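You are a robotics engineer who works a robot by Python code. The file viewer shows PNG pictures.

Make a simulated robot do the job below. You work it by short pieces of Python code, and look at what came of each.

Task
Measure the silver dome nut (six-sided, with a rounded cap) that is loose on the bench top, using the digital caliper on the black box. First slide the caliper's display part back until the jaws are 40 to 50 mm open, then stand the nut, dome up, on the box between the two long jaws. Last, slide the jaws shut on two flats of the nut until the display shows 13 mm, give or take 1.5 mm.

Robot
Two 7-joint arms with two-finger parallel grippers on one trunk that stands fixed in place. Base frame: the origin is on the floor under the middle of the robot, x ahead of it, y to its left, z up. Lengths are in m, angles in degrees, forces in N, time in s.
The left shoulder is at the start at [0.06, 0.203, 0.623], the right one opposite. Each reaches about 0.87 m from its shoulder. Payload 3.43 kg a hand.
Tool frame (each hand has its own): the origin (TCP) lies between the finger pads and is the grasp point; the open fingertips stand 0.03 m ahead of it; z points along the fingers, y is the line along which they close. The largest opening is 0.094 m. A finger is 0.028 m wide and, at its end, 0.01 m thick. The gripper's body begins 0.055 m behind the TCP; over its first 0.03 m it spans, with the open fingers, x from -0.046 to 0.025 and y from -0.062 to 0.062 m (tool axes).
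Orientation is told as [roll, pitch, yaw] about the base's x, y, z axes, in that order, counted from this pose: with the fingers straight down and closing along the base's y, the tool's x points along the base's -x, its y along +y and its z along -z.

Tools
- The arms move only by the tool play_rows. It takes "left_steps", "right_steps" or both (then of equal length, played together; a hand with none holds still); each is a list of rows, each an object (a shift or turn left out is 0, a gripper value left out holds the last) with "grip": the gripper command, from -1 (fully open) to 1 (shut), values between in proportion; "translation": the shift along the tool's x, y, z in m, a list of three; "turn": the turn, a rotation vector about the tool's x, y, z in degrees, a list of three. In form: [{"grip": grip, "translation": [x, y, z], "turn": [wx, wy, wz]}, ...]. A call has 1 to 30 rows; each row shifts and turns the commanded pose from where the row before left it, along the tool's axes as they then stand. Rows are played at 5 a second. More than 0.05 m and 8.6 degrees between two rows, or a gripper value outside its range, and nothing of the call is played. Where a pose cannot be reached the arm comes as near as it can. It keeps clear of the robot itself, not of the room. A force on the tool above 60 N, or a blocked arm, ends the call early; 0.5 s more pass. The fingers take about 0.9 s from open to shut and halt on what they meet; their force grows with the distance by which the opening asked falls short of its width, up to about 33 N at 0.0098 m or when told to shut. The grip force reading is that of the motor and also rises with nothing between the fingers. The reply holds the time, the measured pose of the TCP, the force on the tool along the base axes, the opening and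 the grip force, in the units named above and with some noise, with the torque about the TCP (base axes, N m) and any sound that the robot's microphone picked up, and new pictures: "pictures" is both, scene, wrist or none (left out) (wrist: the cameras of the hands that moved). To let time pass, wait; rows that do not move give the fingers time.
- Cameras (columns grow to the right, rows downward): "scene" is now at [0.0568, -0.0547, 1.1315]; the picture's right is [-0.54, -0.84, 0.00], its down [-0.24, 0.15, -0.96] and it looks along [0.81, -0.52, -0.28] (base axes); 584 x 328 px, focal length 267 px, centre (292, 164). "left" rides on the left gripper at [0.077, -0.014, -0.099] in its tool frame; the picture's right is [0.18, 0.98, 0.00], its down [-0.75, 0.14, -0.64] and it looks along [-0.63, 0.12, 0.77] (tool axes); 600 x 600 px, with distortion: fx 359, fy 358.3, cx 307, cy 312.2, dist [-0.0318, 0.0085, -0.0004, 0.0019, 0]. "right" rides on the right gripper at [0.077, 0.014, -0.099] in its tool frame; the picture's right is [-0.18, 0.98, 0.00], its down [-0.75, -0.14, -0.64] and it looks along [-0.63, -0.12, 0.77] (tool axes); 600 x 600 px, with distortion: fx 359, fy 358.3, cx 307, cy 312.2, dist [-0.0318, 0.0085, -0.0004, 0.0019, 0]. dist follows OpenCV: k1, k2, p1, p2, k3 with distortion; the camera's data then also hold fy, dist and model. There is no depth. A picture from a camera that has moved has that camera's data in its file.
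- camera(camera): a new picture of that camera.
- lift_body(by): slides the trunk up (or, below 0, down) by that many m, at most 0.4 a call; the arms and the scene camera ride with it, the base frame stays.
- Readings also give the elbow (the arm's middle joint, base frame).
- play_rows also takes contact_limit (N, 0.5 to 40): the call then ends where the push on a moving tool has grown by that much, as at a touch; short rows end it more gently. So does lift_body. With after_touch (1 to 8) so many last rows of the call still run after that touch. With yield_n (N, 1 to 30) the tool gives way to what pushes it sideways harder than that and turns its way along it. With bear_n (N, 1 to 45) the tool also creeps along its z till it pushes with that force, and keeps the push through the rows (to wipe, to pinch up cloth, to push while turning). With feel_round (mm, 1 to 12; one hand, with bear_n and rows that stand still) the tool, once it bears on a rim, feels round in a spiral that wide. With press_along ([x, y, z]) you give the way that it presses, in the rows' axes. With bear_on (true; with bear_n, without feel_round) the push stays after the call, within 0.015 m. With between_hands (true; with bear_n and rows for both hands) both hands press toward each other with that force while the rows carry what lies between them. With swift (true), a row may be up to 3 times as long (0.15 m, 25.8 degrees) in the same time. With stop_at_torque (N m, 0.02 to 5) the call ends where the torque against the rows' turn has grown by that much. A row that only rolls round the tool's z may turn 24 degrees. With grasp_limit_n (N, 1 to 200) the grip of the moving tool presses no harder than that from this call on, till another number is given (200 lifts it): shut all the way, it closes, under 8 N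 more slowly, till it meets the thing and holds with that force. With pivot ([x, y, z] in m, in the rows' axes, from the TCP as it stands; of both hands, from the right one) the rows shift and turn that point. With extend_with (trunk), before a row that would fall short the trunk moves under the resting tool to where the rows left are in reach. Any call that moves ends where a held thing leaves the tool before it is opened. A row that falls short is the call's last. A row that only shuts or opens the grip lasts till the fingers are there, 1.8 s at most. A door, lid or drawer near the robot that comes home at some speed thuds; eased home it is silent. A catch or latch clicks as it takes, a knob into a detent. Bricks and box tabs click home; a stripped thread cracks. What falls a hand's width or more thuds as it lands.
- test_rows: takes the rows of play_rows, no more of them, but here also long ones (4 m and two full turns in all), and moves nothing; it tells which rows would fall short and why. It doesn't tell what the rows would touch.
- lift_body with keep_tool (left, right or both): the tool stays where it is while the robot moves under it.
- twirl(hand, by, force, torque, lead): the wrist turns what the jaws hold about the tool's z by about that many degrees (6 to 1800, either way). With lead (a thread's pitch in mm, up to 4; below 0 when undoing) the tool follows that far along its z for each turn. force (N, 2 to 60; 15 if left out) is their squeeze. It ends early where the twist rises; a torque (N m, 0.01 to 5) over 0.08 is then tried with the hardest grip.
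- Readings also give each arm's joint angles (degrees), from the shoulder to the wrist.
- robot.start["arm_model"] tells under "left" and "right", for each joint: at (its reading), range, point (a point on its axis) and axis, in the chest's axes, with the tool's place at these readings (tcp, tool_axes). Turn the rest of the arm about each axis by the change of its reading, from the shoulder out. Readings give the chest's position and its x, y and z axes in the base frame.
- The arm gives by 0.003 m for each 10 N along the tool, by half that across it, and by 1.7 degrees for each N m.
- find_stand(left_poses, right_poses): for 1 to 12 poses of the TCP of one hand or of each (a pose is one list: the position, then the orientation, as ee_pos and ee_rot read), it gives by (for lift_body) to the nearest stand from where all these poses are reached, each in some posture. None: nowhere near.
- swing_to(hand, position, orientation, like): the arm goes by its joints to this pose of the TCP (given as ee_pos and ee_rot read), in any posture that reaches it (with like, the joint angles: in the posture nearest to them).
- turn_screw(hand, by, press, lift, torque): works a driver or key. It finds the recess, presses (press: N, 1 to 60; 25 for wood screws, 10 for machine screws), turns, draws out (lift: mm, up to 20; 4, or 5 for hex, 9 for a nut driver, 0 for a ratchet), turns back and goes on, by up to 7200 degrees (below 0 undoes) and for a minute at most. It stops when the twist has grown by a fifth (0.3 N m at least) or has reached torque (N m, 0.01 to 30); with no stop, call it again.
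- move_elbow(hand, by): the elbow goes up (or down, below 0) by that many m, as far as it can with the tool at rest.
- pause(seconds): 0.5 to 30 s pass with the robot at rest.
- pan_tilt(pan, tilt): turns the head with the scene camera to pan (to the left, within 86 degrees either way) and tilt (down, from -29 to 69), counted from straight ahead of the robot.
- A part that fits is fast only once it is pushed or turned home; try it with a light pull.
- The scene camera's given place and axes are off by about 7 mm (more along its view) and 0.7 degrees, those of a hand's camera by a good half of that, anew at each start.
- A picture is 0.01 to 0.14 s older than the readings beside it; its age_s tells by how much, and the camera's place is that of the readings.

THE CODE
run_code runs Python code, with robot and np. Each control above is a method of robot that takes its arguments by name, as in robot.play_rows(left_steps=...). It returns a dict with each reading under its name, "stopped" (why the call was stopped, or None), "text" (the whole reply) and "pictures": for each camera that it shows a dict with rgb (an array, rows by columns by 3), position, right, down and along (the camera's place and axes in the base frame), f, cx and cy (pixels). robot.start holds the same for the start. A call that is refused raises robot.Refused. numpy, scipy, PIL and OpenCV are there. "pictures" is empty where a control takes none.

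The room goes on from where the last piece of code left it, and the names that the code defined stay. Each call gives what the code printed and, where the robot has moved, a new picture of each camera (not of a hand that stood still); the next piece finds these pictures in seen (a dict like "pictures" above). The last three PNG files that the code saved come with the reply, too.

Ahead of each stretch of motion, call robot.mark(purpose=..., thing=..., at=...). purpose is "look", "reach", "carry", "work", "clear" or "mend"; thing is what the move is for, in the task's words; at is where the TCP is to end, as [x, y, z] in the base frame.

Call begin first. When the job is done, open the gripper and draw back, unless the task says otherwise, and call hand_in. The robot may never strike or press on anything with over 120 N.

Request:
begin()

```text
The code runs in /workdir/runs/start0.
time_s: 0.0
left_ee_pos: [0.4256, 0.2034, 0.8954]
left_ee_rot: [0.1, 0.0, 0.0]
left_ft_force: [0.5, 0.1, 0.4]
left_torque: [0.02, 0.02, 0.01]
left_width: 0.094
left_grasp_force: 0.0
left_joint angles: [-22.0, 11.5, 3.2, 62.6, -20.4, 113.4, 18.2]
left_elbow: [0.1578, 0.2781, 0.9483]
right_ee_pos: [0.1495, -0.4753, 0.8562]
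right_ee_rot: [0.0, 0.1, 0.0]
right_ft_force: [1.1, 0.5, -0.5]
right_torque: [-0.01, 0.0, 0.0]
right_width: 0.0939
right_grasp_force: 0.0
right_joint angles: [71.9, -27.8, 8.7, 88.5, -4.8, 101.0, -65.2]
right_elbow: [0.0242, -0.1952, 0.966]
trunk travel left (down, up): [-0.178, 0.072]
chest position: [-0.0003, -0.0012, 0.6219]
chest axes: [[1.0, 0.0, -0.0012], [0.0, 1.0, 0.0003], [0.0012, -0.0003, 1.0]]
head pan, tilt: [-32.5, 16.3]
at 0 s; pictures: scene, right, left
```

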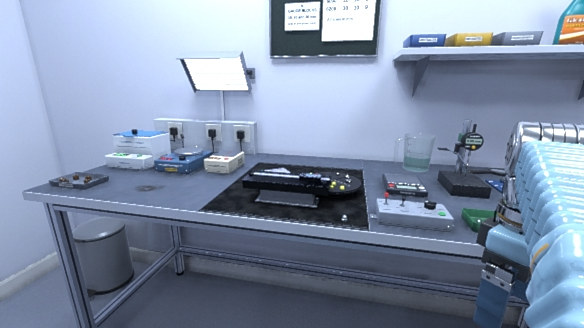

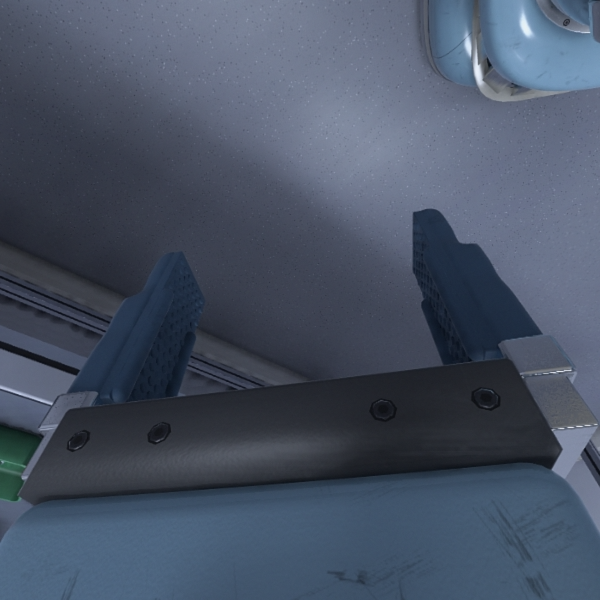

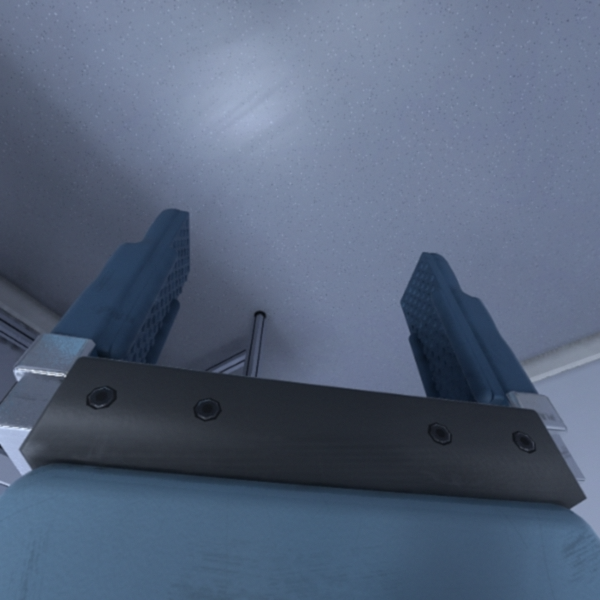

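```python
from PIL import Image
import cv2
s=robot.start
print(s.keys())
p=s['pictures']['scene']
print({k:v for k,v in p.items() if k!='rgb'})
im=Image.fromarray(p['rgb'])
im.crop((190,130,430,250)).resize((1440,720),Image.BICUBIC).save('a.png')
print(s['arm_model'])
print(s['text'])
```

```text
dict_keys(['stopped', 'text', 'time_s', 'left_ee_pos', 'left_ee_rot', 'left_ft_force', 'left_torque', 'left_width', 'left_grasp_force', 'left_joint angles', 'left_elbow', 'right_ee_pos', 'right_ee_rot', 'right_ft_force', 'right_torque', 'right_width', 'right_grasp_force', 'right_joint angles', 'right_elbow', 'trunk travel left (down, up)', 'chest position', 'chest axes', 'head pan, tilt', 'pictures', 'arm_model'])
{'position': array([ 0.0568, -0.0547,  1.1315]), 'right': array([-5.370e-01, -8.436e-01,  4.000e-04]), 'down': array([-0.2386,  0.1514, -0.9592]), 'along': array([ 0.8091, -0.5152, -0.2826]), 'f': 266.9, 'cx': 292.0, 'cy': 164.0, 'age_s': 0.044}
{'left': {'at': [-21.96, 11.52, 3.22, 62.58, -20.44, 113.36, 18.22], 'range': [[-129.0, 129.0], [-84.0, 118.0], [-147.0, 147.0], [2.0, 147.0], [-164.0, 164.0], [-115.0, 115.0], [-172.0, 172.0]], 'point': [[0.0594, 0.1475, -0.151], [0.0592, 0.203, 0.0011], [0.0782, 0.2304, 0.0985], [0.1548, 0.2775, 0.3243], [0.2342, 0.2648, 0.396], [0.4219, 0.2031, 0.4817], [0.422, 0.2031, 0.4117]], 'axis': [[-0.0012, 0.3432, 0.9393], [0.3743, 0.8711, -0.3178], [-0.1841, -0.2661, -0.9462], [0.4247, 0.8466, -0.3207], [-0.8716, 0.2865, -0.3978], [0.3124, 0.9499, -0.0003], [-0.0013, 0.0007, 1.0]], 'slides': [False, False, False, False, False, False, False], 'tcp': [0.4222, 0.203, 0.2767], 'tool_axes': [[-1.0, -0.0003, -0.0013], [-0.0003, 1.0, -0.0007], [0.0013, -0.0007, -1.0]]}, 'right': {'at': [71.87, -27.82, 8.65, 88.51, -4.83, 100.95, -65.24],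 'range': [[-129.0, 129.0], [-84.0, 118.0], [-147.0, 147.0], [2.0, 147.0], [-164.0, 164.0], [-115.0, 115.0], [-172.0, 172.0]], 'point': [[0.0594, -0.1472, -0.1509], [0.0592, -0.2026, 0.0012], [0.0441, -0.1909, 0.1024], [0.0241, -0.1963, 0.3445], [0.06, -0.2816, 0.3996], [0.1485, -0.4737, 0.4407], [0.1486, -0.4737, 0.3707]], 'axis': [[0.0012, 0.3426, -0.9395], [0.9502, 0.2924, 0.1078], [-0.1465, 0.1137, 0.9827], [0.898, 0.4319, 0.0839], [0.4109, -0.8915, 0.191], [0.9081, 0.4188, 0.0013], [0.0016, -0.0003, -1.0]], 'slides': [False, False, False, False, False, False, False], 'tcp': [0.1489, -0.4737, 0.2357], 'tool_axes': [[-1.0, -0.0001, -0.0016], [-0.0001, 1.0, -0.0004], [0.0016, -0.0003, -1.0]]}}
time_s: 0.0
left_ee_pos: [0.4256, 0.2034, 0.8954]
left_ee_rot: [0.1, 0.0, 0.0]
left_ft_force: [0.5, 0.1, 0.4]
left_torque: [0.02, 0.02, 0.01]
left_width: 0.094
left_grasp_force: 0.0
left_joint angles: [-22.0, 11.5, 3.2, 62.6, -20.4, 113.4, 18.2]
left_elbow: [0.1578, 0.2781, 0.9483]
right_ee_pos: [0.1495, -0.4753, 0.8562]
right_ee_rot: [0.0, 0.1, 0.0]
right_ft_force: [1.1, 0.5, -0.5]
right_torque: [-0.01, 0.0, 0.0]
right_width: 0.0939
right_grasp_force: 0.0
right_joint angles: [71.9, -27.8, 8.7, 88.5, -4.8, 101.0, -65.2]
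right_elbow: [0.0242, -0.1952, 0.966]
trunk travel left (down, up): [-0.178, 0.072]
chest position: [-0.0003, -0.0012, 0.6219]
chest axes: [[1.0, 0.0, -0.0012], [0.0, 1.0, 0.0003], [0.0012, -0.0003, 1.0]]
head pan, tilt: [-32.5, 16.3]
at 0 s; pictures: a.png
```

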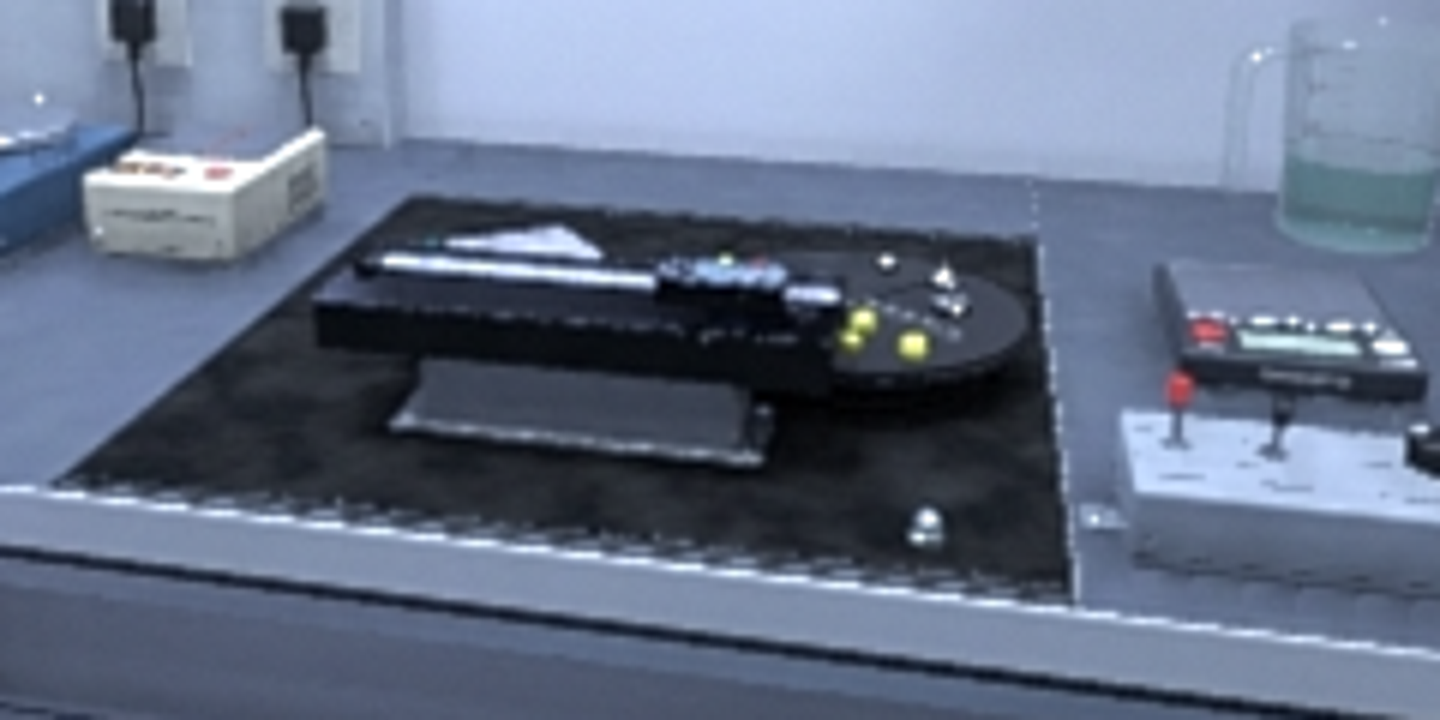

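```python
def ray(p,u,v):
    if 'dist' in p:
        K=np.array([[p['f'],0,p['cx']],[0,p.get('fy',p['f']),p['cy']],[0,0,1]])
        xy=cv2.undistortPoints(np.array([[[u,v]]],float),K,np.array(p['dist'],float))[0,0]
    else:
        xy=np.array([(u-p['cx'])/p['f'],(v-p['cy'])/p['f']])
    d=np.array(p['along'])+xy[0]*np.array(p['right'])+xy[1]*np.array(p['down'])
    return d/np.linalg.norm(d)
def onz(p,u,v,z):
    d=ray(p,u,v); o=np.array(p['position']); return o+d*(z-o[2])/d[2]
ims=[robot.camera(camera='scene')['pictures']['scene'] for i in range(8)]
avg=np.mean([q['rgb'].astype(float) for q in ims],0)
S0=dict(ims[-1]); S0['rgb']=avg.astype(np.uint8)
g=(255*(avg/255)**0.6).astype(np.uint8)
Image.fromarray(g).resize((1752,984),Image.BICUBIC).save('a.png')
Image.fromarray(g).crop((230,155,380,235)).resize((1500,800),Image.LANCZOS).save('b.png')
print(onz(p,180,274,0))
for z in (0.75,0.8,0.85,0.9):
    print(z,[onz(p,*q,z).round(3) for q in [(24,191),(198,211),(368,231),(480,246),(344,220),(256,202),(317,207),(258,162),(363,169),(176,155)]])
print(s['pictures']['right'].keys())
```

```text
[ 1.61883648 -0.21956264  0.        ]
0.75 [array([1.386, 0.294, 0.75 ]), array([ 0.864, -0.216,  0.75 ]), array([ 0.492, -0.578,  0.75 ]), array([ 0.293, -0.757,  0.75 ]), array([ 0.573, -0.566,  0.75 ]), array([ 0.828, -0.4  ,  0.75 ]), array([ 0.686, -0.552,  0.75 ]), array([ 1.275, -0.621,  0.75 ]), array([ 0.897, -0.99 ,  0.75 ]), array([ 1.657, -0.289,  0.75 ])]
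0.8 [array([1.212, 0.248, 0.8  ]), array([ 0.759, -0.195,  0.8  ]), array([ 0.435, -0.509,  0.8  ]), array([ 0.262, -0.665,  0.8  ]), array([ 0.505, -0.499,  0.8  ]), array([ 0.727, -0.355,  0.8  ]), array([ 0.603, -0.487,  0.8  ]), array([ 1.115, -0.547,  0.8  ]), array([ 0.787, -0.868,  0.8  ]), array([ 1.447, -0.258,  0.8  ])]
0.85 [array([1.038, 0.202, 0.85 ]), array([ 0.653, -0.174,  0.85 ]), array([ 0.378, -0.441,  0.85 ]), array([ 0.231, -0.573,  0.85 ]), array([ 0.438, -0.432,  0.85 ]), array([ 0.626, -0.31 ,  0.85 ]), array([ 0.521, -0.422,  0.85 ]), array([ 0.955, -0.473,  0.85 ]), array([ 0.677, -0.745,  0.85 ]), array([ 1.238, -0.227,  0.85 ])]
0.9 [array([0.863, 0.157, 0.9  ]), array([ 0.547, -0.153,  0.9  ]), array([ 0.321, -0.372,  0.9  ]), array([ 0.2  , -0.481,  0.9  ]), array([ 0.37 , -0.365,  0.9  ]), array([ 0.525, -0.264,  0.9  ]), array([ 0.438, -0.356,  0.9  ]), array([ 0.796, -0.398,  0.9  ]), array([ 0.567, -0.622,  0.9  ]), array([ 1.028, -0.197,  0.9  ])]
dict_keys(['position', 'right', 'down', 'along', 'f', 'cx', 'cy', 'fy', 'dist', 'model', 'age_s', 'rgb'])
at 0 s; pictures: a.png, b.png
```

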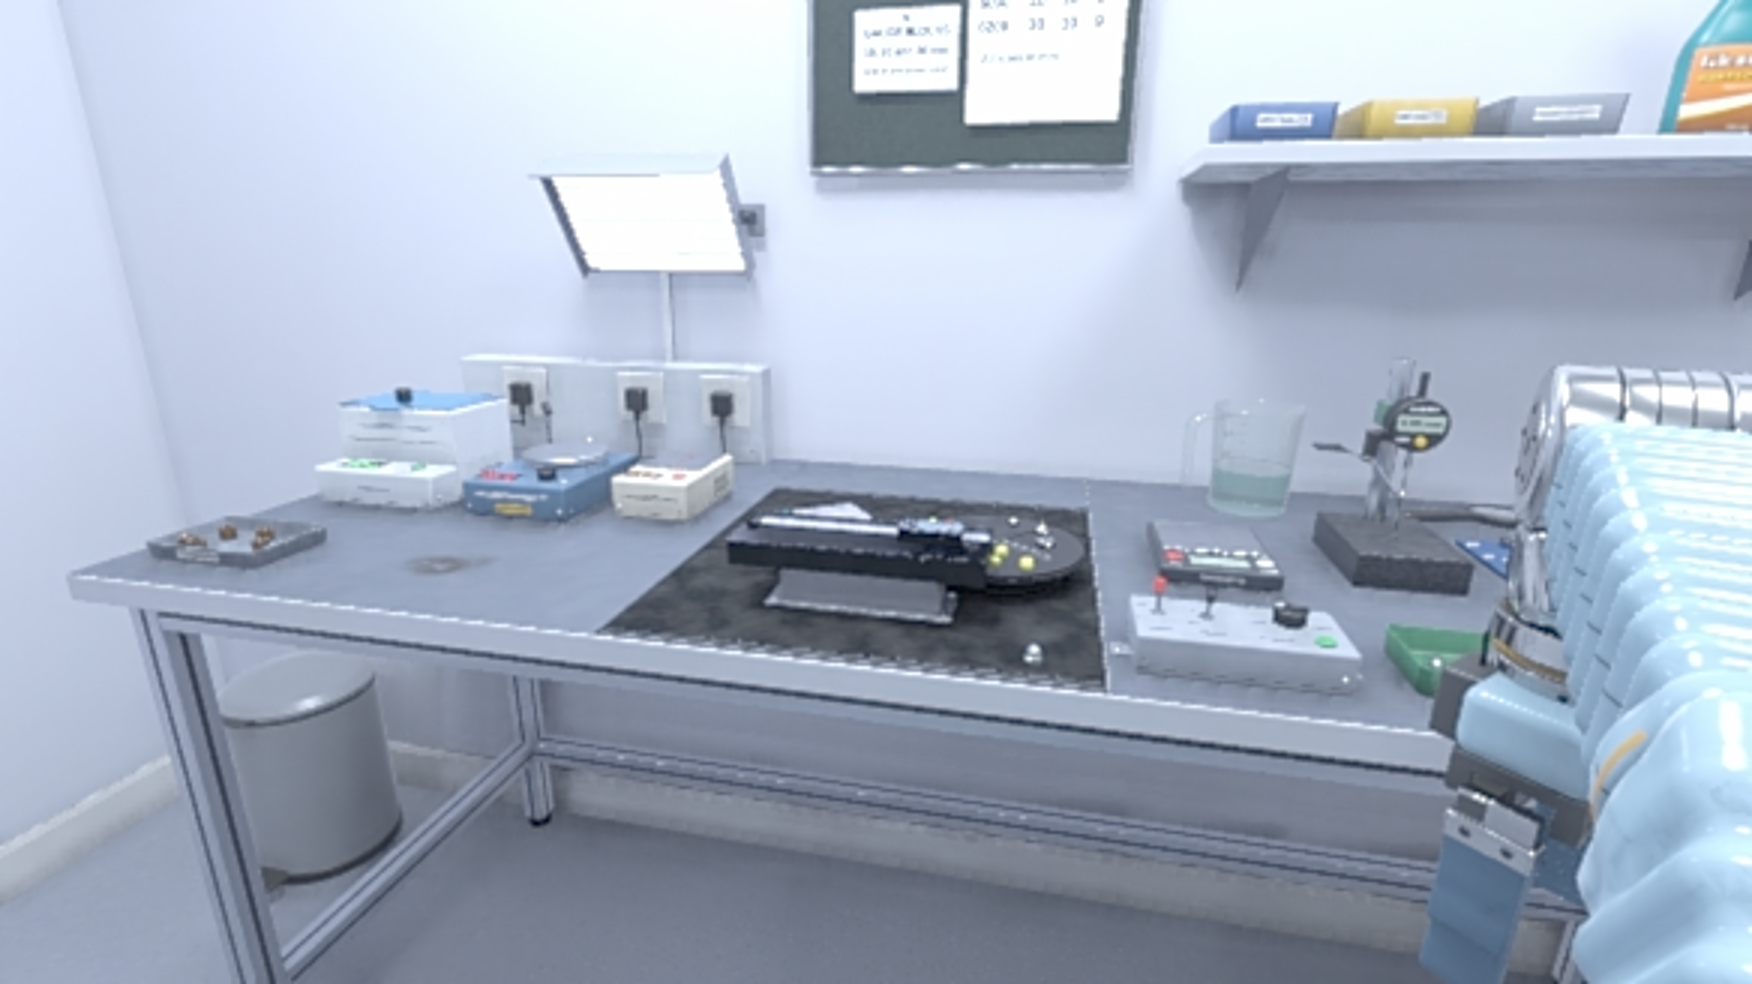

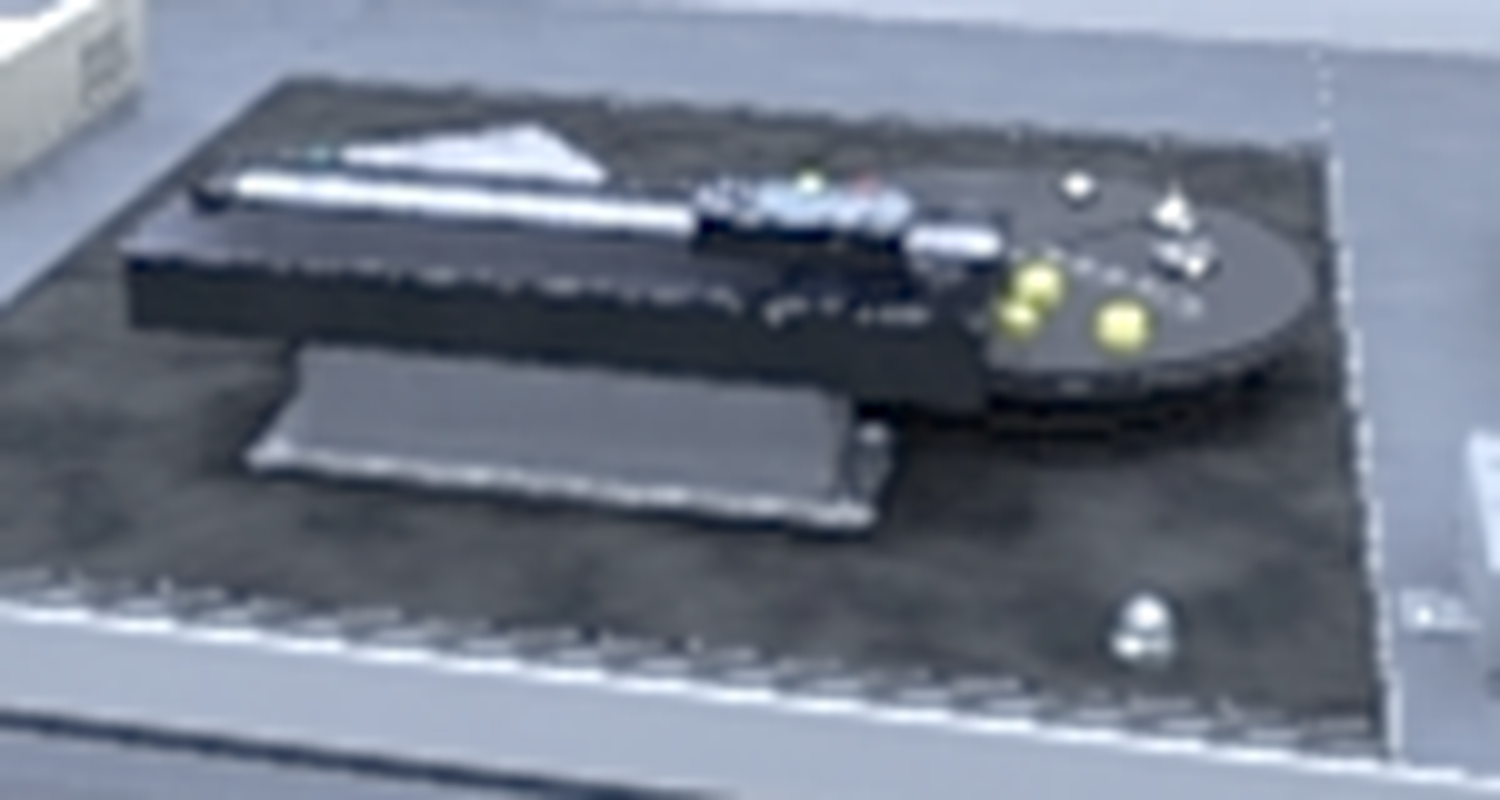

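```python
from scipy.spatial.transform import Rotation as Rot, Slerp
pr=s['pictures']['right']
Image.fromarray(pr['rgb']).crop((0,220,300,520)).resize((900,900),Image.BICUBIC).save('a.png')
for z in (0.75,0.78,0.8,0.82,0.85):
    a=onz(p,198,211,z);b=onz(p,480,246,z);d=(a-b)/np.linalg.norm(a-b);n=np.array([d[1],-d[0],0])
    print(z,d.round(3),[round(float((onz(pr,*q,z)-a)@n),3) for q in [(0,377),(50,396),(0,345),(60,367)]])
R0=np.diag([-1.,1,-1])
def Rof(rpy): return Rot.from_euler('xyz',rpy,degrees=True).as_matrix()@R0
def rpyof(R): return Rot.from_matrix(R@R0.T).as_euler('xyz',degrees=True)
def proj(p,X):
    X=np.atleast_2d(X)-np.array(p['position'])
    c=np.stack([X@np.array(p['right']),X@np.array(p['down']),X@np.array(p['along'])],1)
    K=np.array([[p['f'],0,p['cx']],[0,p.get('fy',p['f']),p['cy']],[0,0,1]])
    return cv2.projectPoints(c,np.zeros(3),np.zeros(3),K,np.array(p.get('dist',[0]*5),float))[0][:,0]
def tri(obs):
    A=np.zeros((3,3));b=np.zeros(3)
    for p,u,v in obs:
        d=ray(p,u,v);M=np.eye(3)-np.outer(d,d);A+=M;b+=M@np.array(p['position'])
    X=np.linalg.solve(A,b)
    return X,[ (proj(p,X)[0]-[u,v]).round(1) for p,u,v in obs]
def rows_from(p0,Ra,poses):
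    rows=[];pc=np.array(p0,float);Rc=Ra
    for P,R,g in poses:
        r={'translation':(Rc.T@(P-pc)).tolist(),'turn':Rot.from_matrix(Rc.T@R).as_rotvec(degrees=True).tolist()}
        if g is not None: r['grip']=float(g)
        rows.append(r);pc=P;Rc=R
    return rows
def bez(pts,t):
    pts=[np.array(q,float) for q in pts]
    while len(pts)>1: pts=[a*(1-t)+b*t for a,b in zip(pts[:-1],pts[1:])]
    return pts[0]
def plan(st,pos,rpy,via=(),grip=None,step=0.03,astep=6,hand='right',nmin=2):
    p0=np.array(st[hand+'_ee_pos']);Ra=Rof(st[hand+'_ee_rot']);Rb=Rof(rpy)
    pts=[p0,*via,pos]
    ts=np.linspace(0,1,200);C=np.array([bez(pts,t) for t in ts]);L=np.r_[0,np.cumsum(np.linalg.norm(np.diff(C,axis=0),axis=1))]
    ang=np.degrees(Rot.from_matrix(Ra.T@Rb).magnitude())
    n=int(min(30,max(nmin,np.ceil(1.3*L[-1]/step),np.ceil(1.3*ang/astep))))
    sl=Slerp([0,1],Rot.from_matrix([Ra,Rb]))
    poses=[]
    for i in range(1,n+1):
        x=i/n;e=min(1,0.4*x+0.6*(3*x*x-2*x**3))
        t=np.interp(e*L[-1],L,ts) if L[-1]>1e-9 else e
        poses.append((bez(pts,t),sl(e).as_matrix(),grip))
    return rows_from(p0,Ra,poses)
def gw(w): return 1-2*w/0.094
def show(r,hand='right'):
    print(r['stopped'],{k:r[k] for k in r if k.startswith(hand) or k=='time_s'})
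st=s
rows=plan(st,[0.40,-0.41,0.96],[0,0,-45],via=[[0.22,-0.43,0.95]])
print(len(rows),robot.test_rows(right_steps=rows)['text'])
```

```text
0.75 [0.726 0.688 0.   ] [-0.0, 0.002, -0.047, -0.048]
0.78 [0.726 0.688 0.   ] [-0.0, 0.002, -0.041, -0.042]
0.8 [0.726 0.688 0.   ] [-0.001, 0.001, -0.036, -0.037]
0.82 [0.726 0.688 0.   ] [-0.001, 0.001, -0.032, -0.033]
0.85 [0.726 0.688 0.   ] [-0.001, 0.0, -0.026, -0.026]
13 right hand would fall short: row 7, 8, 9, 10, 11, 12, 13 (row 7: joint 6 at its end (1 is at the shoulder); short by 0.022 m and 4.0 degrees; no clear posture reaches the last pose from here; it does with the tool turned by [0.0, -30.0, 0.0] degrees about the base axes; with extend_with the robot looks for a place from which the rows are in reach)
at 0 s; pictures: scene, a.png
```

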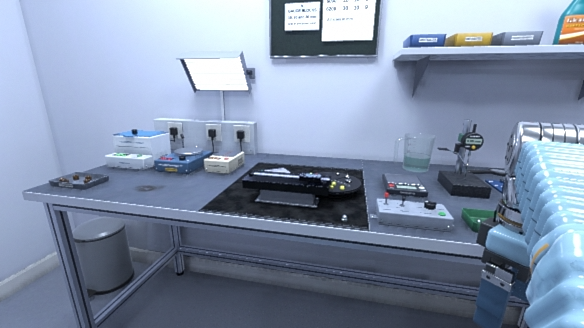

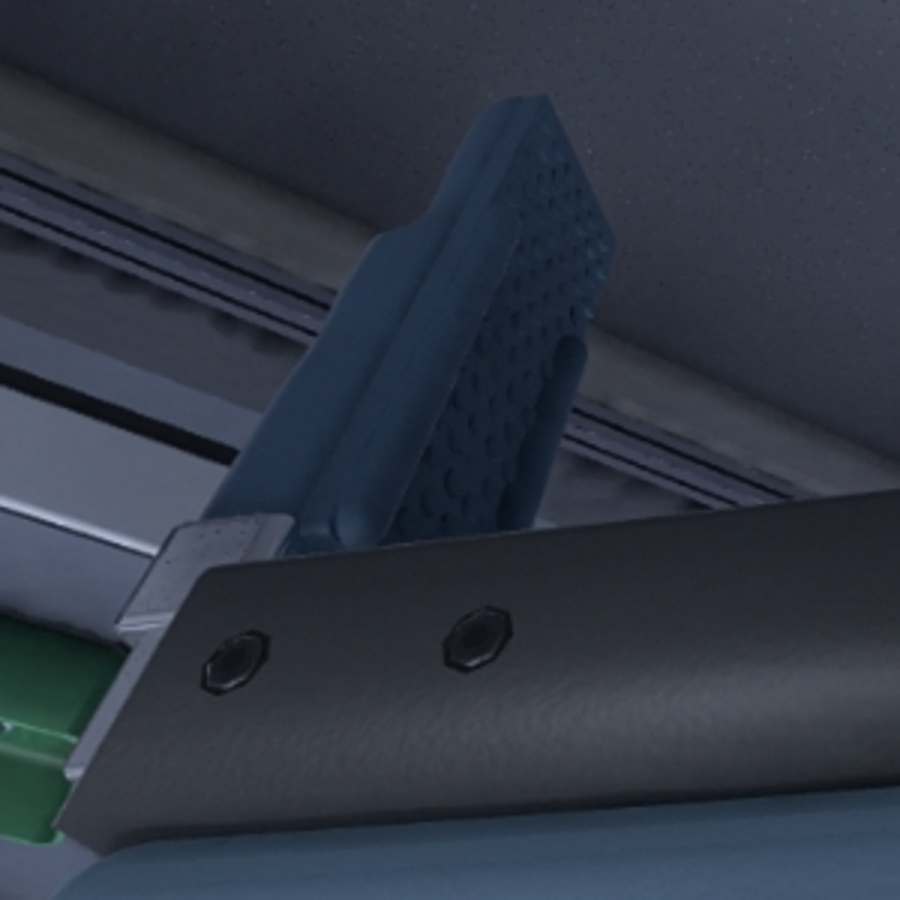

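```python
for z in (0.75,0.78,0.8,0.82,0.85):
    a=onz(p,198,211,z);b=onz(p,480,246,z);d=(a-b)/np.linalg.norm(a-b);n=np.array([d[1],-d[0],0])
    print(z,[round(float((onz(pr,*q,z)-a)@n),3) for q in [(0,387),(51,404)]], 'leg',(onz(p,52,203,z-0.035)@d).round(3),(onz(p,180,274,0)@d).round(3),'wall',(onz(p,300,155.5,z)@n).round(3),(onz(p,300,291,0)@n).round(3))
for P in ([0.505,-0.5,0.83],[0.505,-0.5,0.9],[0.57,-0.47,0.88],[0.57,-0.47,0.93],[0.57,-0.47,0.97],[0.6,-0.5,0.9],[0.45,-0.45,0.95],[0.45,-0.45,1.0]):
    r=robot.find_stand(right_poses=[P+[0,0,-45]]);print(P,r['text'])
```

```text
0.75 [0.016, 0.016] leg 1.082 1.024 wall 1.511 1.315
0.78 [0.014, 0.013] leg 1.004 1.024 wall 1.399 1.315
0.8 [0.012, 0.011] leg 0.952 1.024 wall 1.324 1.315
0.82 [0.01, 0.01] leg 0.901 1.024 wall 1.248 1.315
0.85 [0.007, 0.007] leg 0.823 1.024 wall 1.136 1.315
[0.505, -0.5, 0.83] by: None
[0.505, -0.5, 0.9] by: None
[0.57, -0.47, 0.88] by: None
[0.57, -0.47, 0.93] by: None
[0.57, -0.47, 0.97] by: None
[0.6, -0.5, 0.9] by: None
[0.45, -0.45, 0.95] by: None
[0.45, -0.45, 1.0] by: None
at 0 s; pictures: scene
```

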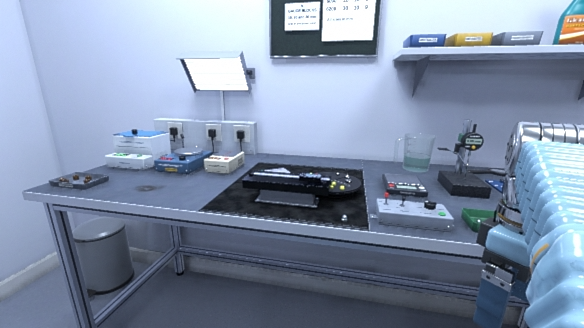

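```python
from scipy.optimize import least_squares
AM=s['arm_model']
def fk(q,hand='right',chest=np.array([-0.0003,-0.0012,0.6219]),pts=False):
    m=AM[hand];R=np.eye(3);t=np.zeros(3);P=[]
    for i in range(7):
        a=np.array(m['axis'][i]);a=a/np.linalg.norm(a);pt=np.array(m['point'][i])
        P.append(R@pt+t+chest)
        th=np.radians(q[i]-m['at'][i]);K=np.array([[0,-a[2],a[1]],[a[2],0,-a[0]],[-a[1],a[0],0]])
        Ri=np.eye(3)+np.sin(th)*K+(1-np.cos(th))*K@K
        t=t+R@(pt-Ri@pt);R=R@Ri
    out=(R@np.array(m['tcp'])+t+chest,R@np.array(m['tool_axes']).T)
    return (*out,P) if pts else out
def ik(P,R,q0,hand='right',dz=0,margin=1):
    rg=np.array(AM[hand]['range']);ch=np.array([-0.0003,-0.0012,0.6219+dz])
    def f(q):
        a,b=fk(q,hand,ch)
        return np.r_[(a-P)*1000,Rot.from_matrix(b@R.T).as_rotvec(degrees=True)*3,(q-q0)*0.002]
    r=least_squares(f,np.clip(q0,rg[:,0]+margin+.01,rg[:,1]-margin-.01),bounds=(rg[:,0]+margin,rg[:,1]-margin),max_nfev=60)
    return r.x,np.linalg.norm(r.fun[:6])
q0=np.array(s['right_joint angles'])
for P in ([0.505,-0.5,0.82],[0.53,-0.52,0.80],[0.505,-0.5,0.9],[0.57,-0.47,0.87],[0.6,-0.5,0.87],[0.57,-0.47,0.93],[0.45,-0.45,0.95]):
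    for pitch in (0,-10,-20,-30,-40,-50):
        q,e=ik(np.array(P),Rof([0,pitch,-45]),q0,dz=0.07)
        if e<0.5: print(P,pitch,q.round(0),round(e,2));break
    else: print(P,'none')
```

```text
[0.505, -0.5, 0.82] 0 [ 31.  26.  21.  50. -29. 100.  26.] 0.0
[0.53, -0.52, 0.8] 0 [ 30.  34.  20.  38. -31. 102.  23.] 0.0
[0.505, -0.5, 0.9] -10 [ 24.  24.  18.  39. -34. 103.  24.] 0.0
[0.57, -0.47, 0.87] -10 [ 14.  38.  10.  23. -33. 106.  24.] 0.0
[0.6, -0.5, 0.87] -20 [ 14.  40.   8.  20. -36.  96.  22.] 0.0
[0.57, -0.47, 0.93] -30 [ 18.  22.  23.  47. -49.  86.  35.] 0.0
[0.45, -0.45, 0.95] -10 [ 26.  13.  27.  51. -34. 106.  30.] 0.0
at 0 s; pictures: none, as the robot has not moved
```

```python
for P in ([0.1495, -0.4753, 0.8562,0,0,0],[0.4,-0.4,0.83,0,0,-45],[0.505,-0.5,0.82,0,0,-45],[0.505,-0.5,0.82,0,-10,-45],[0.505,-0.5,0.82,0,-20,-45],[0.57,-0.47,0.87,0,-20,-45],[0.57,-0.47,0.87,0,-30,-45],[0.57,-0.47,0.87,0,-40,-45]):
    r=robot.find_stand(right_poses=[P]);print(P,r['text'])
for P,pitch in (([0.505,-0.5,0.75],0),([0.57,-0.47,0.80],-10),([0.57,-0.47,0.80],-20),([0.57,-0.47,0.86],-30)):
    print(P,pitch,robot.test_rows(right_steps=plan(s,P,[0,pitch,-45]))['text'])
```

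```text
[0.1495, -0.4753, 0.8562, 0, 0, 0] by: 0.0
[0.4, -0.4, 0.83, 0, 0, -45] by: 0.0
[0.505, -0.5, 0.82, 0, 0, -45] by: None
[0.505, -0.5, 0.82, 0, -10, -45] by: None
[0.505, -0.5, 0.82, 0, -20, -45] by: 0.0
[0.57, -0.47, 0.87, 0, -20, -45] by: None
[0.57, -0.47, 0.87, 0, -30, -45] by: None
[0.57, -0.47, 0.87, 0, -40, -45] by: 0.0
[0.505, -0.5, 0.75] 0 every row is in reach
[0.57, -0.47, 0.8] -10 every row is in reach
[0.57, -0.47, 0.8] -20 every row is in reach
[0.57, -0.47, 0.86] -30 every row is in reach
at 0 s; pictures: scene
```

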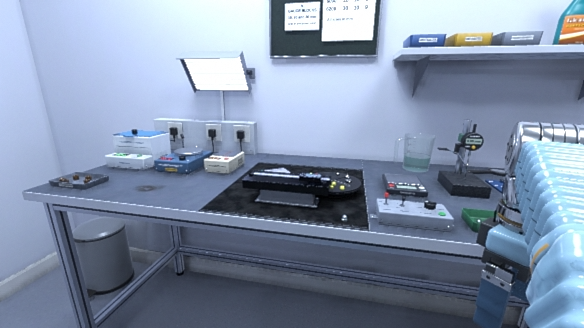

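```python
robot.mark(purpose='reach',thing="caliper's display part",at=[0.1495,-0.4753,0.927])
st=robot.lift_body(by=0.071);print(st['text'])
def avgcam(name,n=8):
    ims=[robot.camera(camera=name)['pictures'][name] for i in range(n)]
    S=dict(ims[-1]); S['rgb']=np.mean([q['rgb'].astype(float) for q in ims],0).round().astype(np.uint8)
    for k in ('position','right','down','along'): S[k]=np.mean([q[k] for q in ims],0)
    return S
def crop(S,box,k,name,gam=0.7):
    g=(255*(S['rgb']/255.)**gam).astype(np.uint8)
    im=Image.fromarray(g).crop(box);im.resize((int(im.width*k),int(im.height*k)),Image.BICUBIC).save(name)
S1=avgcam('scene')
crop(S1,(230,175,380,255),10,'b.png',0.6)
def track(A,B,u,v,zg,w=7):
    ga=cv2.cvtColor(A['rgb'],cv2.COLOR_RGB2GRAY);gb=cv2.cvtColor(B['rgb'],cv2.COLOR_RGB2GRAY)
    g=proj(B,onz(A,u,v,zg)).astype(np.float32).reshape(1,1,2)
    q,ok,_=cv2.calcOpticalFlowPyrLK(ga,gb,np.array([[[u,v]]],np.float32),g,winSize=(2*w+1,2*w+1),maxLevel=0,flags=cv2.OPTFLOW_USE_INITIAL_FLOW)
    return q[0,0],tri([(A,u,v),(B,*q[0,0])])
for nm,u,v,zg in [('nut',344,217.5,.8),('yel',342,187,.83),('disp',313,175,.86),('beamL',254,173,.86),('beamR',329,179,.86),('baseL',256,200,.8),('baseR',316,206,.8),('green',442,213.5,.83),('mat',368,230,.8)]:
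    q,(X,e)=track(S0,S1,u,v,zg);print(nm,q,X.round(3),e)
```

```text
time_s: 1.4
left_ee_pos: [0.4245, 0.2028, 0.9663]
left_ee_rot: [0.1, 0.1, 0.0]
left_ft_force: [0.4, 0.4, 0.2]
left_torque: [-0.01, 0.01, 0.03]
left_width: 0.094
left_grasp_force: 0.1
left_joint angles: [-22.0, 11.5, 3.0, 62.8, -20.4, 113.2, 18.2]
left_elbow: [0.1553, 0.2778, 1.0153]
right_ee_pos: [0.1521, -0.4746, 0.9274]
right_ee_rot: [0.0, 0.1, 0.0]
right_ft_force: [0.5, -0.5, -0.7]
right_torque: [0.01, 0.0, 0.03]
right_width: 0.0939
right_grasp_force: 0.0
right_joint angles: [71.9, -27.8, 8.8, 88.6, -4.9, 100.9, -65.2]
right_elbow: [0.0265, -0.1963, 1.0353]
trunk travel left (down, up): [-0.249, 0.001]
chest position: [0.0008, 0.0009, 0.6938]
chest axes: [[1.0, 0.0, -0.0013], [0.0, 1.0, 0.0003], [0.0013, -0.0003, 1.0]]
head pan, tilt: [-32.5, 16.3]
nut [342.23212 241.70483] [ 0.509 -0.501  0.805] [array([-0.2, -0. ]), array([0.2, 0. ])]
yel [340.5661  207.72755] [ 0.632 -0.606  0.826] [array([-0.1, -0. ]), array([0.1, 0. ])]
disp [312.2134 198.0038] [ 0.634 -0.493  0.886] [array([-0.1, -0. ]), array([0.1, 0. ])]
beamL [253.4555  194.65302] [ 0.771 -0.37   0.876] [array([-0.8, -0. ]), array([0.7, 0. ])]
beamR [327.62808 201.68294] [ 0.612 -0.534  0.873] [array([-0.2, -0. ]), array([0.2, 0. ])]
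baseL [256.38098 221.52498] [ 0.731 -0.356  0.804] [array([-0.3,  0. ]), array([ 0.3, -0. ])]
baseR [315.09067 227.974  ] [ 0.614 -0.491  0.798] [array([-0.2, -0. ]), array([0.2, 0. ])]
green [437.64438 239.61905] [ 0.354 -0.671  0.836] [array([0.1, 0. ]), array([-0.1, -0. ])]
mat [365.7647  255.45837] [ 0.442 -0.517  0.797] [array([0., 0.]), array([-0.,  0.])]
at 1 s; pictures: scene, right, left, b.png
```

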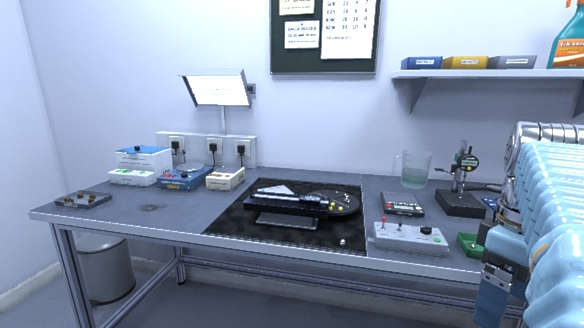

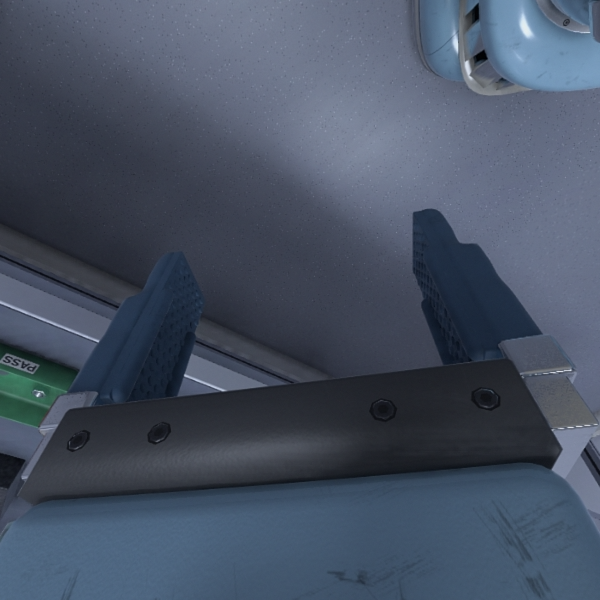

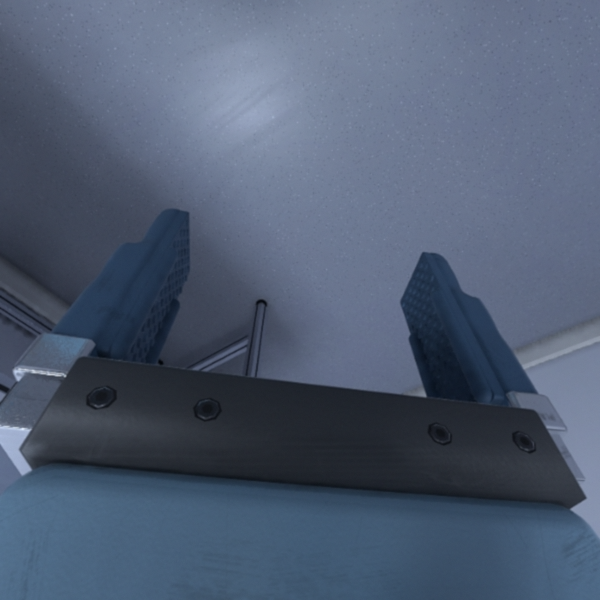

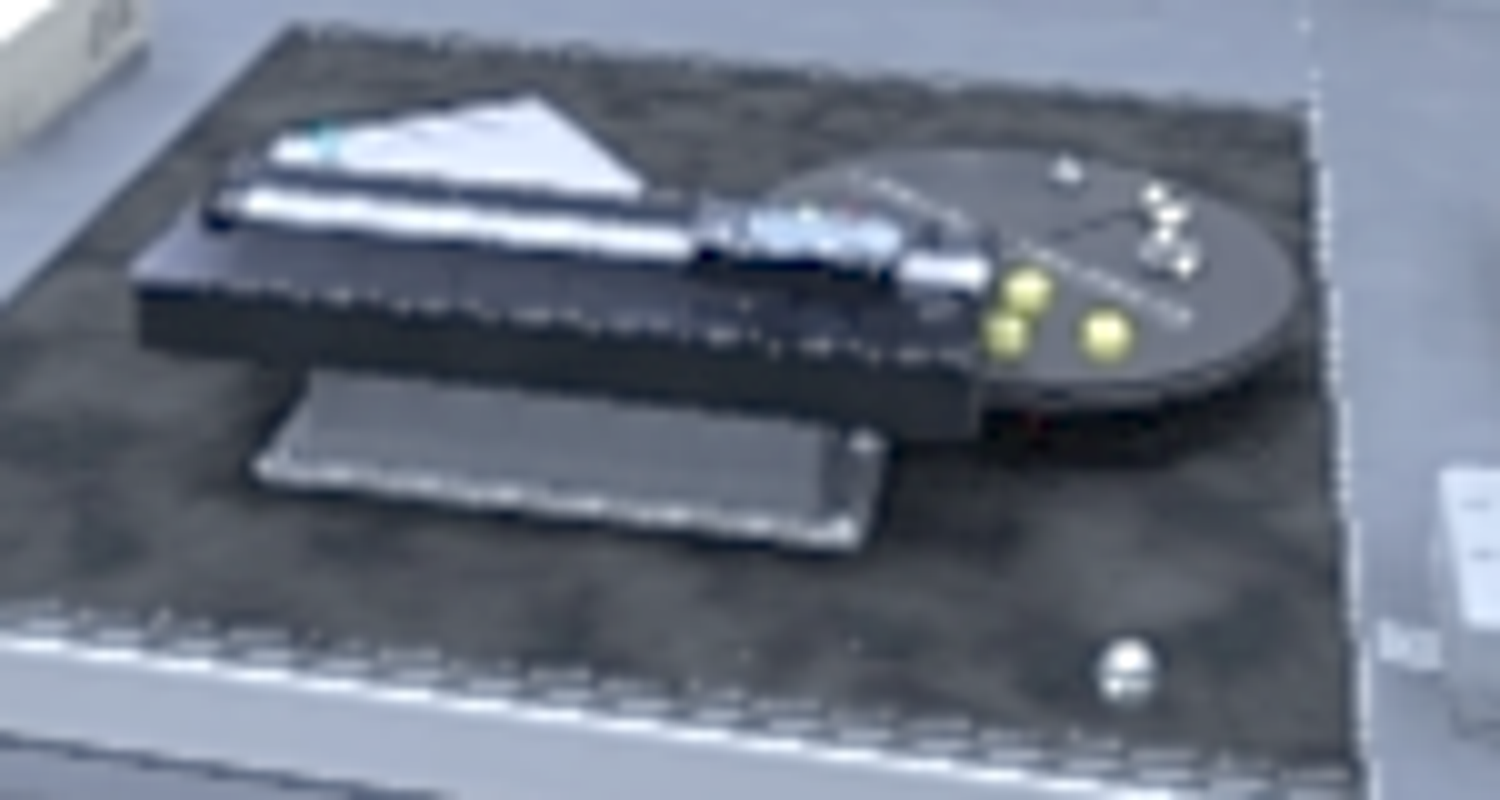

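```python
qf=np.array([20,25,20,45,-40,90,-150.])
for P in ([0.634,-0.493,0.9],[0.62,-0.48,0.9],[0.65,-0.445,0.9],[0.62,-0.48,0.94],[0.58,-0.48,0.9],[0.58,-0.46,0.97],[0.5,-0.49,0.83]):
    for pitch in (0,10,15,20,25,30,35,40,45,50):
        q,e=ik(np.array(P),Rof([0,pitch,135]),qf,dz=0.072)
        if e<0.5: print(P,pitch,q.round(0),round(e,2));break
    else: print(P,'none')
rows=plan(st,[0.52,-0.44,0.97],[0,35,135],step=0.035,astep=7.5)
print(len(rows),robot.test_rows(right_steps=rows)['text'])
```

```text
[0.634, -0.493, 0.9] 35 [  14.   33.   16.   36.  -50.   80. -148.] 0.0
[0.62, -0.48, 0.9] 30 [  13.   33.   17.   33.  -48.   86. -149.] 0.0
[0.65, -0.445, 0.9] 35 [   8.   35.   16.   36.  -52.   81. -143.] 0.0
[0.62, -0.48, 0.94] 35 [   9.   35.   15.   24.  -51.   88. -152.] 0.0
[0.58, -0.48, 0.9] 20 [  15.   33.   18.   29.  -43.   97. -153.] 0.0
[0.58, -0.46, 0.97] 30 [   5.   34.   14.   18.  -50.   99. -156.] 0.0
[0.5, -0.49, 0.83] 0 [  28.   24.   16.   52.  -26.   99. -154.] 0.0
24 every row is in reach
at 1 s; pictures: scene
```

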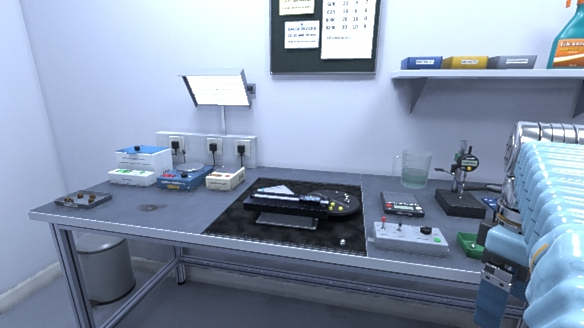

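```python
robot.mark(purpose='reach',thing="caliper's display part",at=[0.52,-0.44,0.97])
st=robot.play_rows(right_steps=rows);show(st)
W1=avgcam('right');S2=avgcam('scene')
crop(W1,(0,0,600,420),2.5,'a.png')
```

```text
None {'time_s': 7.4, 'right_ee_pos': [0.518, -0.4393, 0.9709], 'right_ee_rot': [-0.1, 35.3, 134.8], 'right_ft_force': [0.3, -0.2, 0.1], 'right_torque': [0.0, 0.0, 0.01], 'right_width': 0.0939, 'right_grasp_force': 0.0, 'right_joint angles': [41.4, 12.4, 56.9, 63.1, -58.0, 87.5, -135.9], 'right_elbow': [0.149, -0.3526, 0.9917], "right joints allow a turn about the tool's z of": [310.0, -40.0]}
at 7 s; pictures: scene, right, a.png
```

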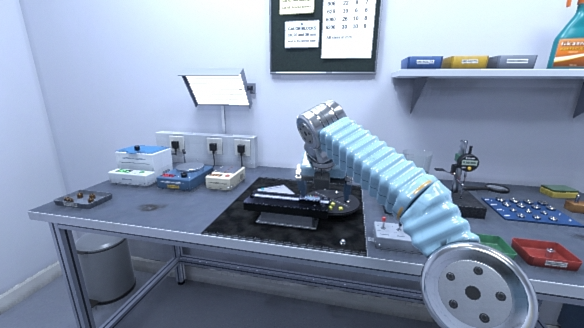

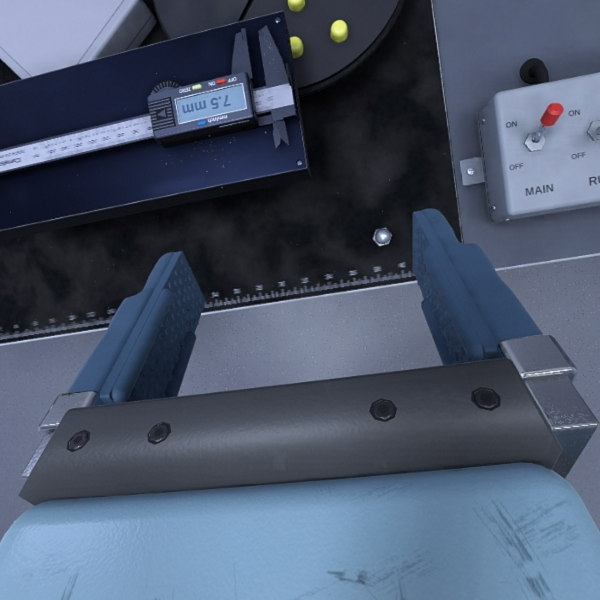

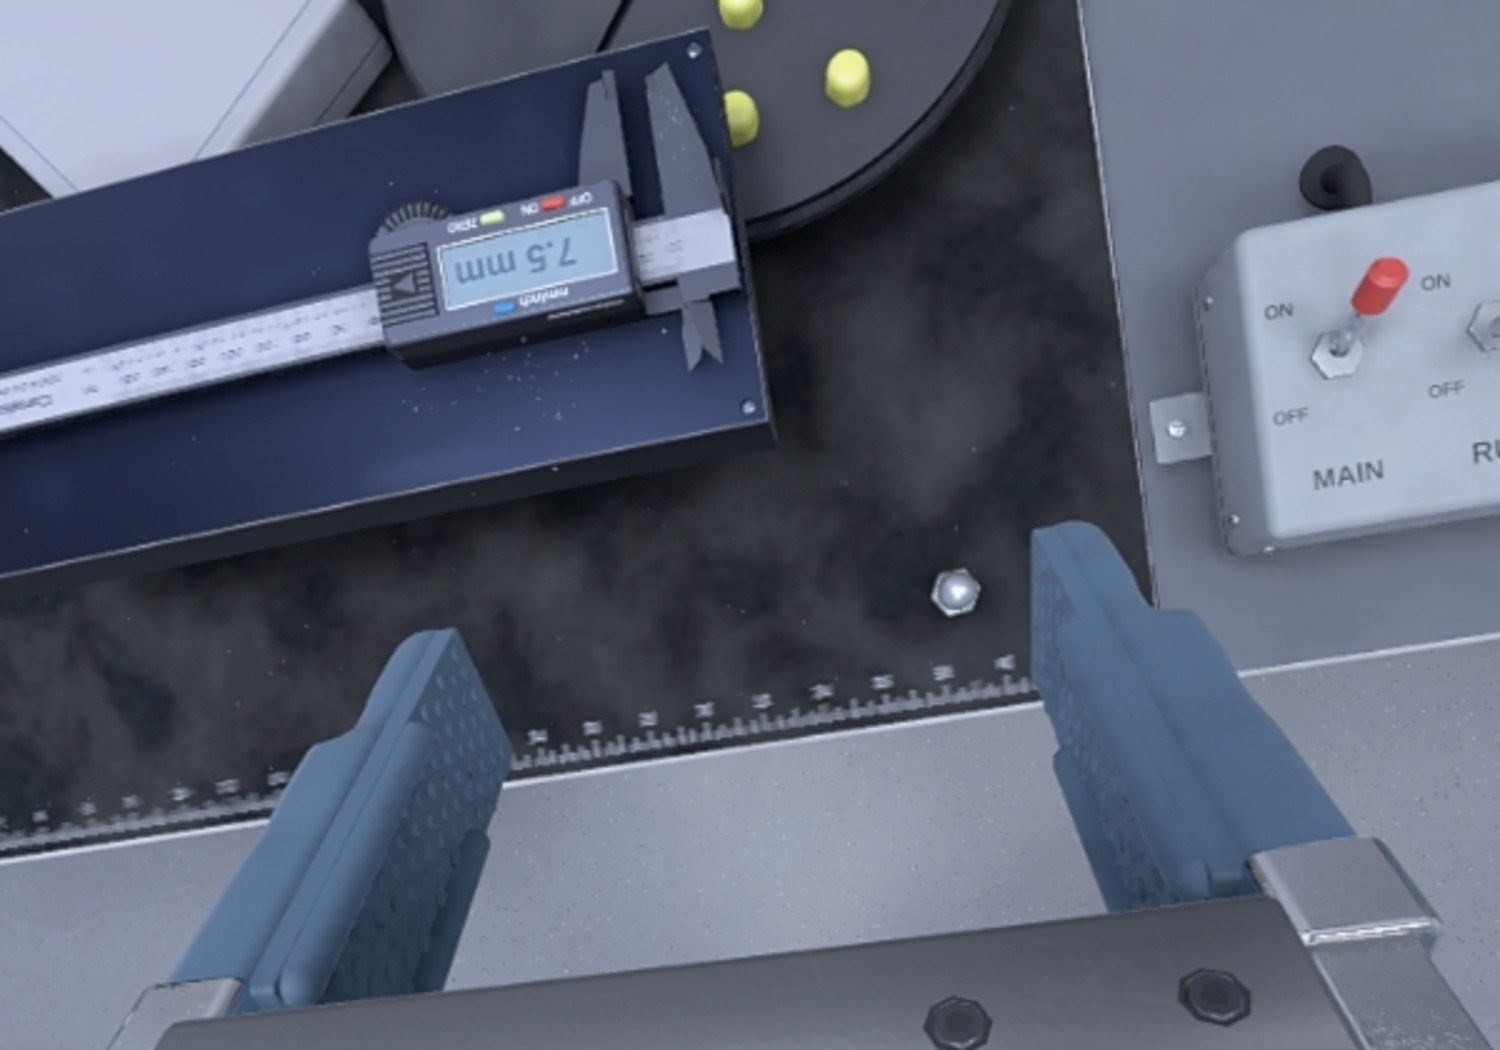

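```python
crop(W1,(130,0,330,190),7,'a.png')
crop(W1,(362,217,402,257),20,'b.png',0.9)
print('box FR',tri([(W1,307.5,166.8),(S1,327.2,210.0),(S0,328.2,187.0)]))
print('nut',tri([(W1,382.3,236.5),(S1,342.3,241.5),(S0,344,217.3)]))
print('red',tri([(W1,220.8,80.5),(S1,315,195.4),(S0,316,172.8)]))
print('yel',tri([(W1,196.3,86),(S1,310.2,195.9),(S0,310.5,172.9)]))
for z in (0.86,0.865,0.87):
    print(z,[onz(W1,*q,z).round(4) for q in [(307.5,166.8),(0,231),(283.5,11.5),(0,85)]])
```

```text
box FR (array([ 0.57055298, -0.49597004,  0.87130133]), [array([ 2.7, -1. ]), array([-0.3,  0.6]), array([-0.3, -0.6])])
nut (array([ 0.50714557, -0.49807971,  0.80715889]), [array([ 2.5, -0.7]), array([-0.2,  0.1]), array([-0.5, -0.1])])
red (array([ 0.63462876, -0.50281549,  0.8913963 ]), [array([ 2.4, -0.4]), array([-0. ,  0.1]), array([-0.4, -0.2])])
yel (array([ 0.64659205, -0.49305674,  0.88874378]), [array([ 2.8, -0.1]), array([-0.3, -0.2]), array([-0.2,  0. ])])
0.86 [array([ 0.5746, -0.4966,  0.86  ]), array([ 0.7373, -0.3327,  0.86  ]), array([ 0.6444, -0.566 ,  0.86  ]), array([ 0.7915, -0.42  ,  0.86  ])]
0.865 [array([ 0.5733, -0.4957,  0.865 ]), array([ 0.7325, -0.3352,  0.865 ]), array([ 0.6416, -0.5636,  0.865 ]), array([ 0.7856, -0.4207,  0.865 ])]
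0.87 [array([ 0.5719, -0.4948,  0.87  ]), array([ 0.7278, -0.3378,  0.87  ]), array([ 0.6388, -0.5612,  0.87  ]), array([ 0.7797, -0.4214,  0.87  ])]
at 7 s; pictures: a.png, b.png
```

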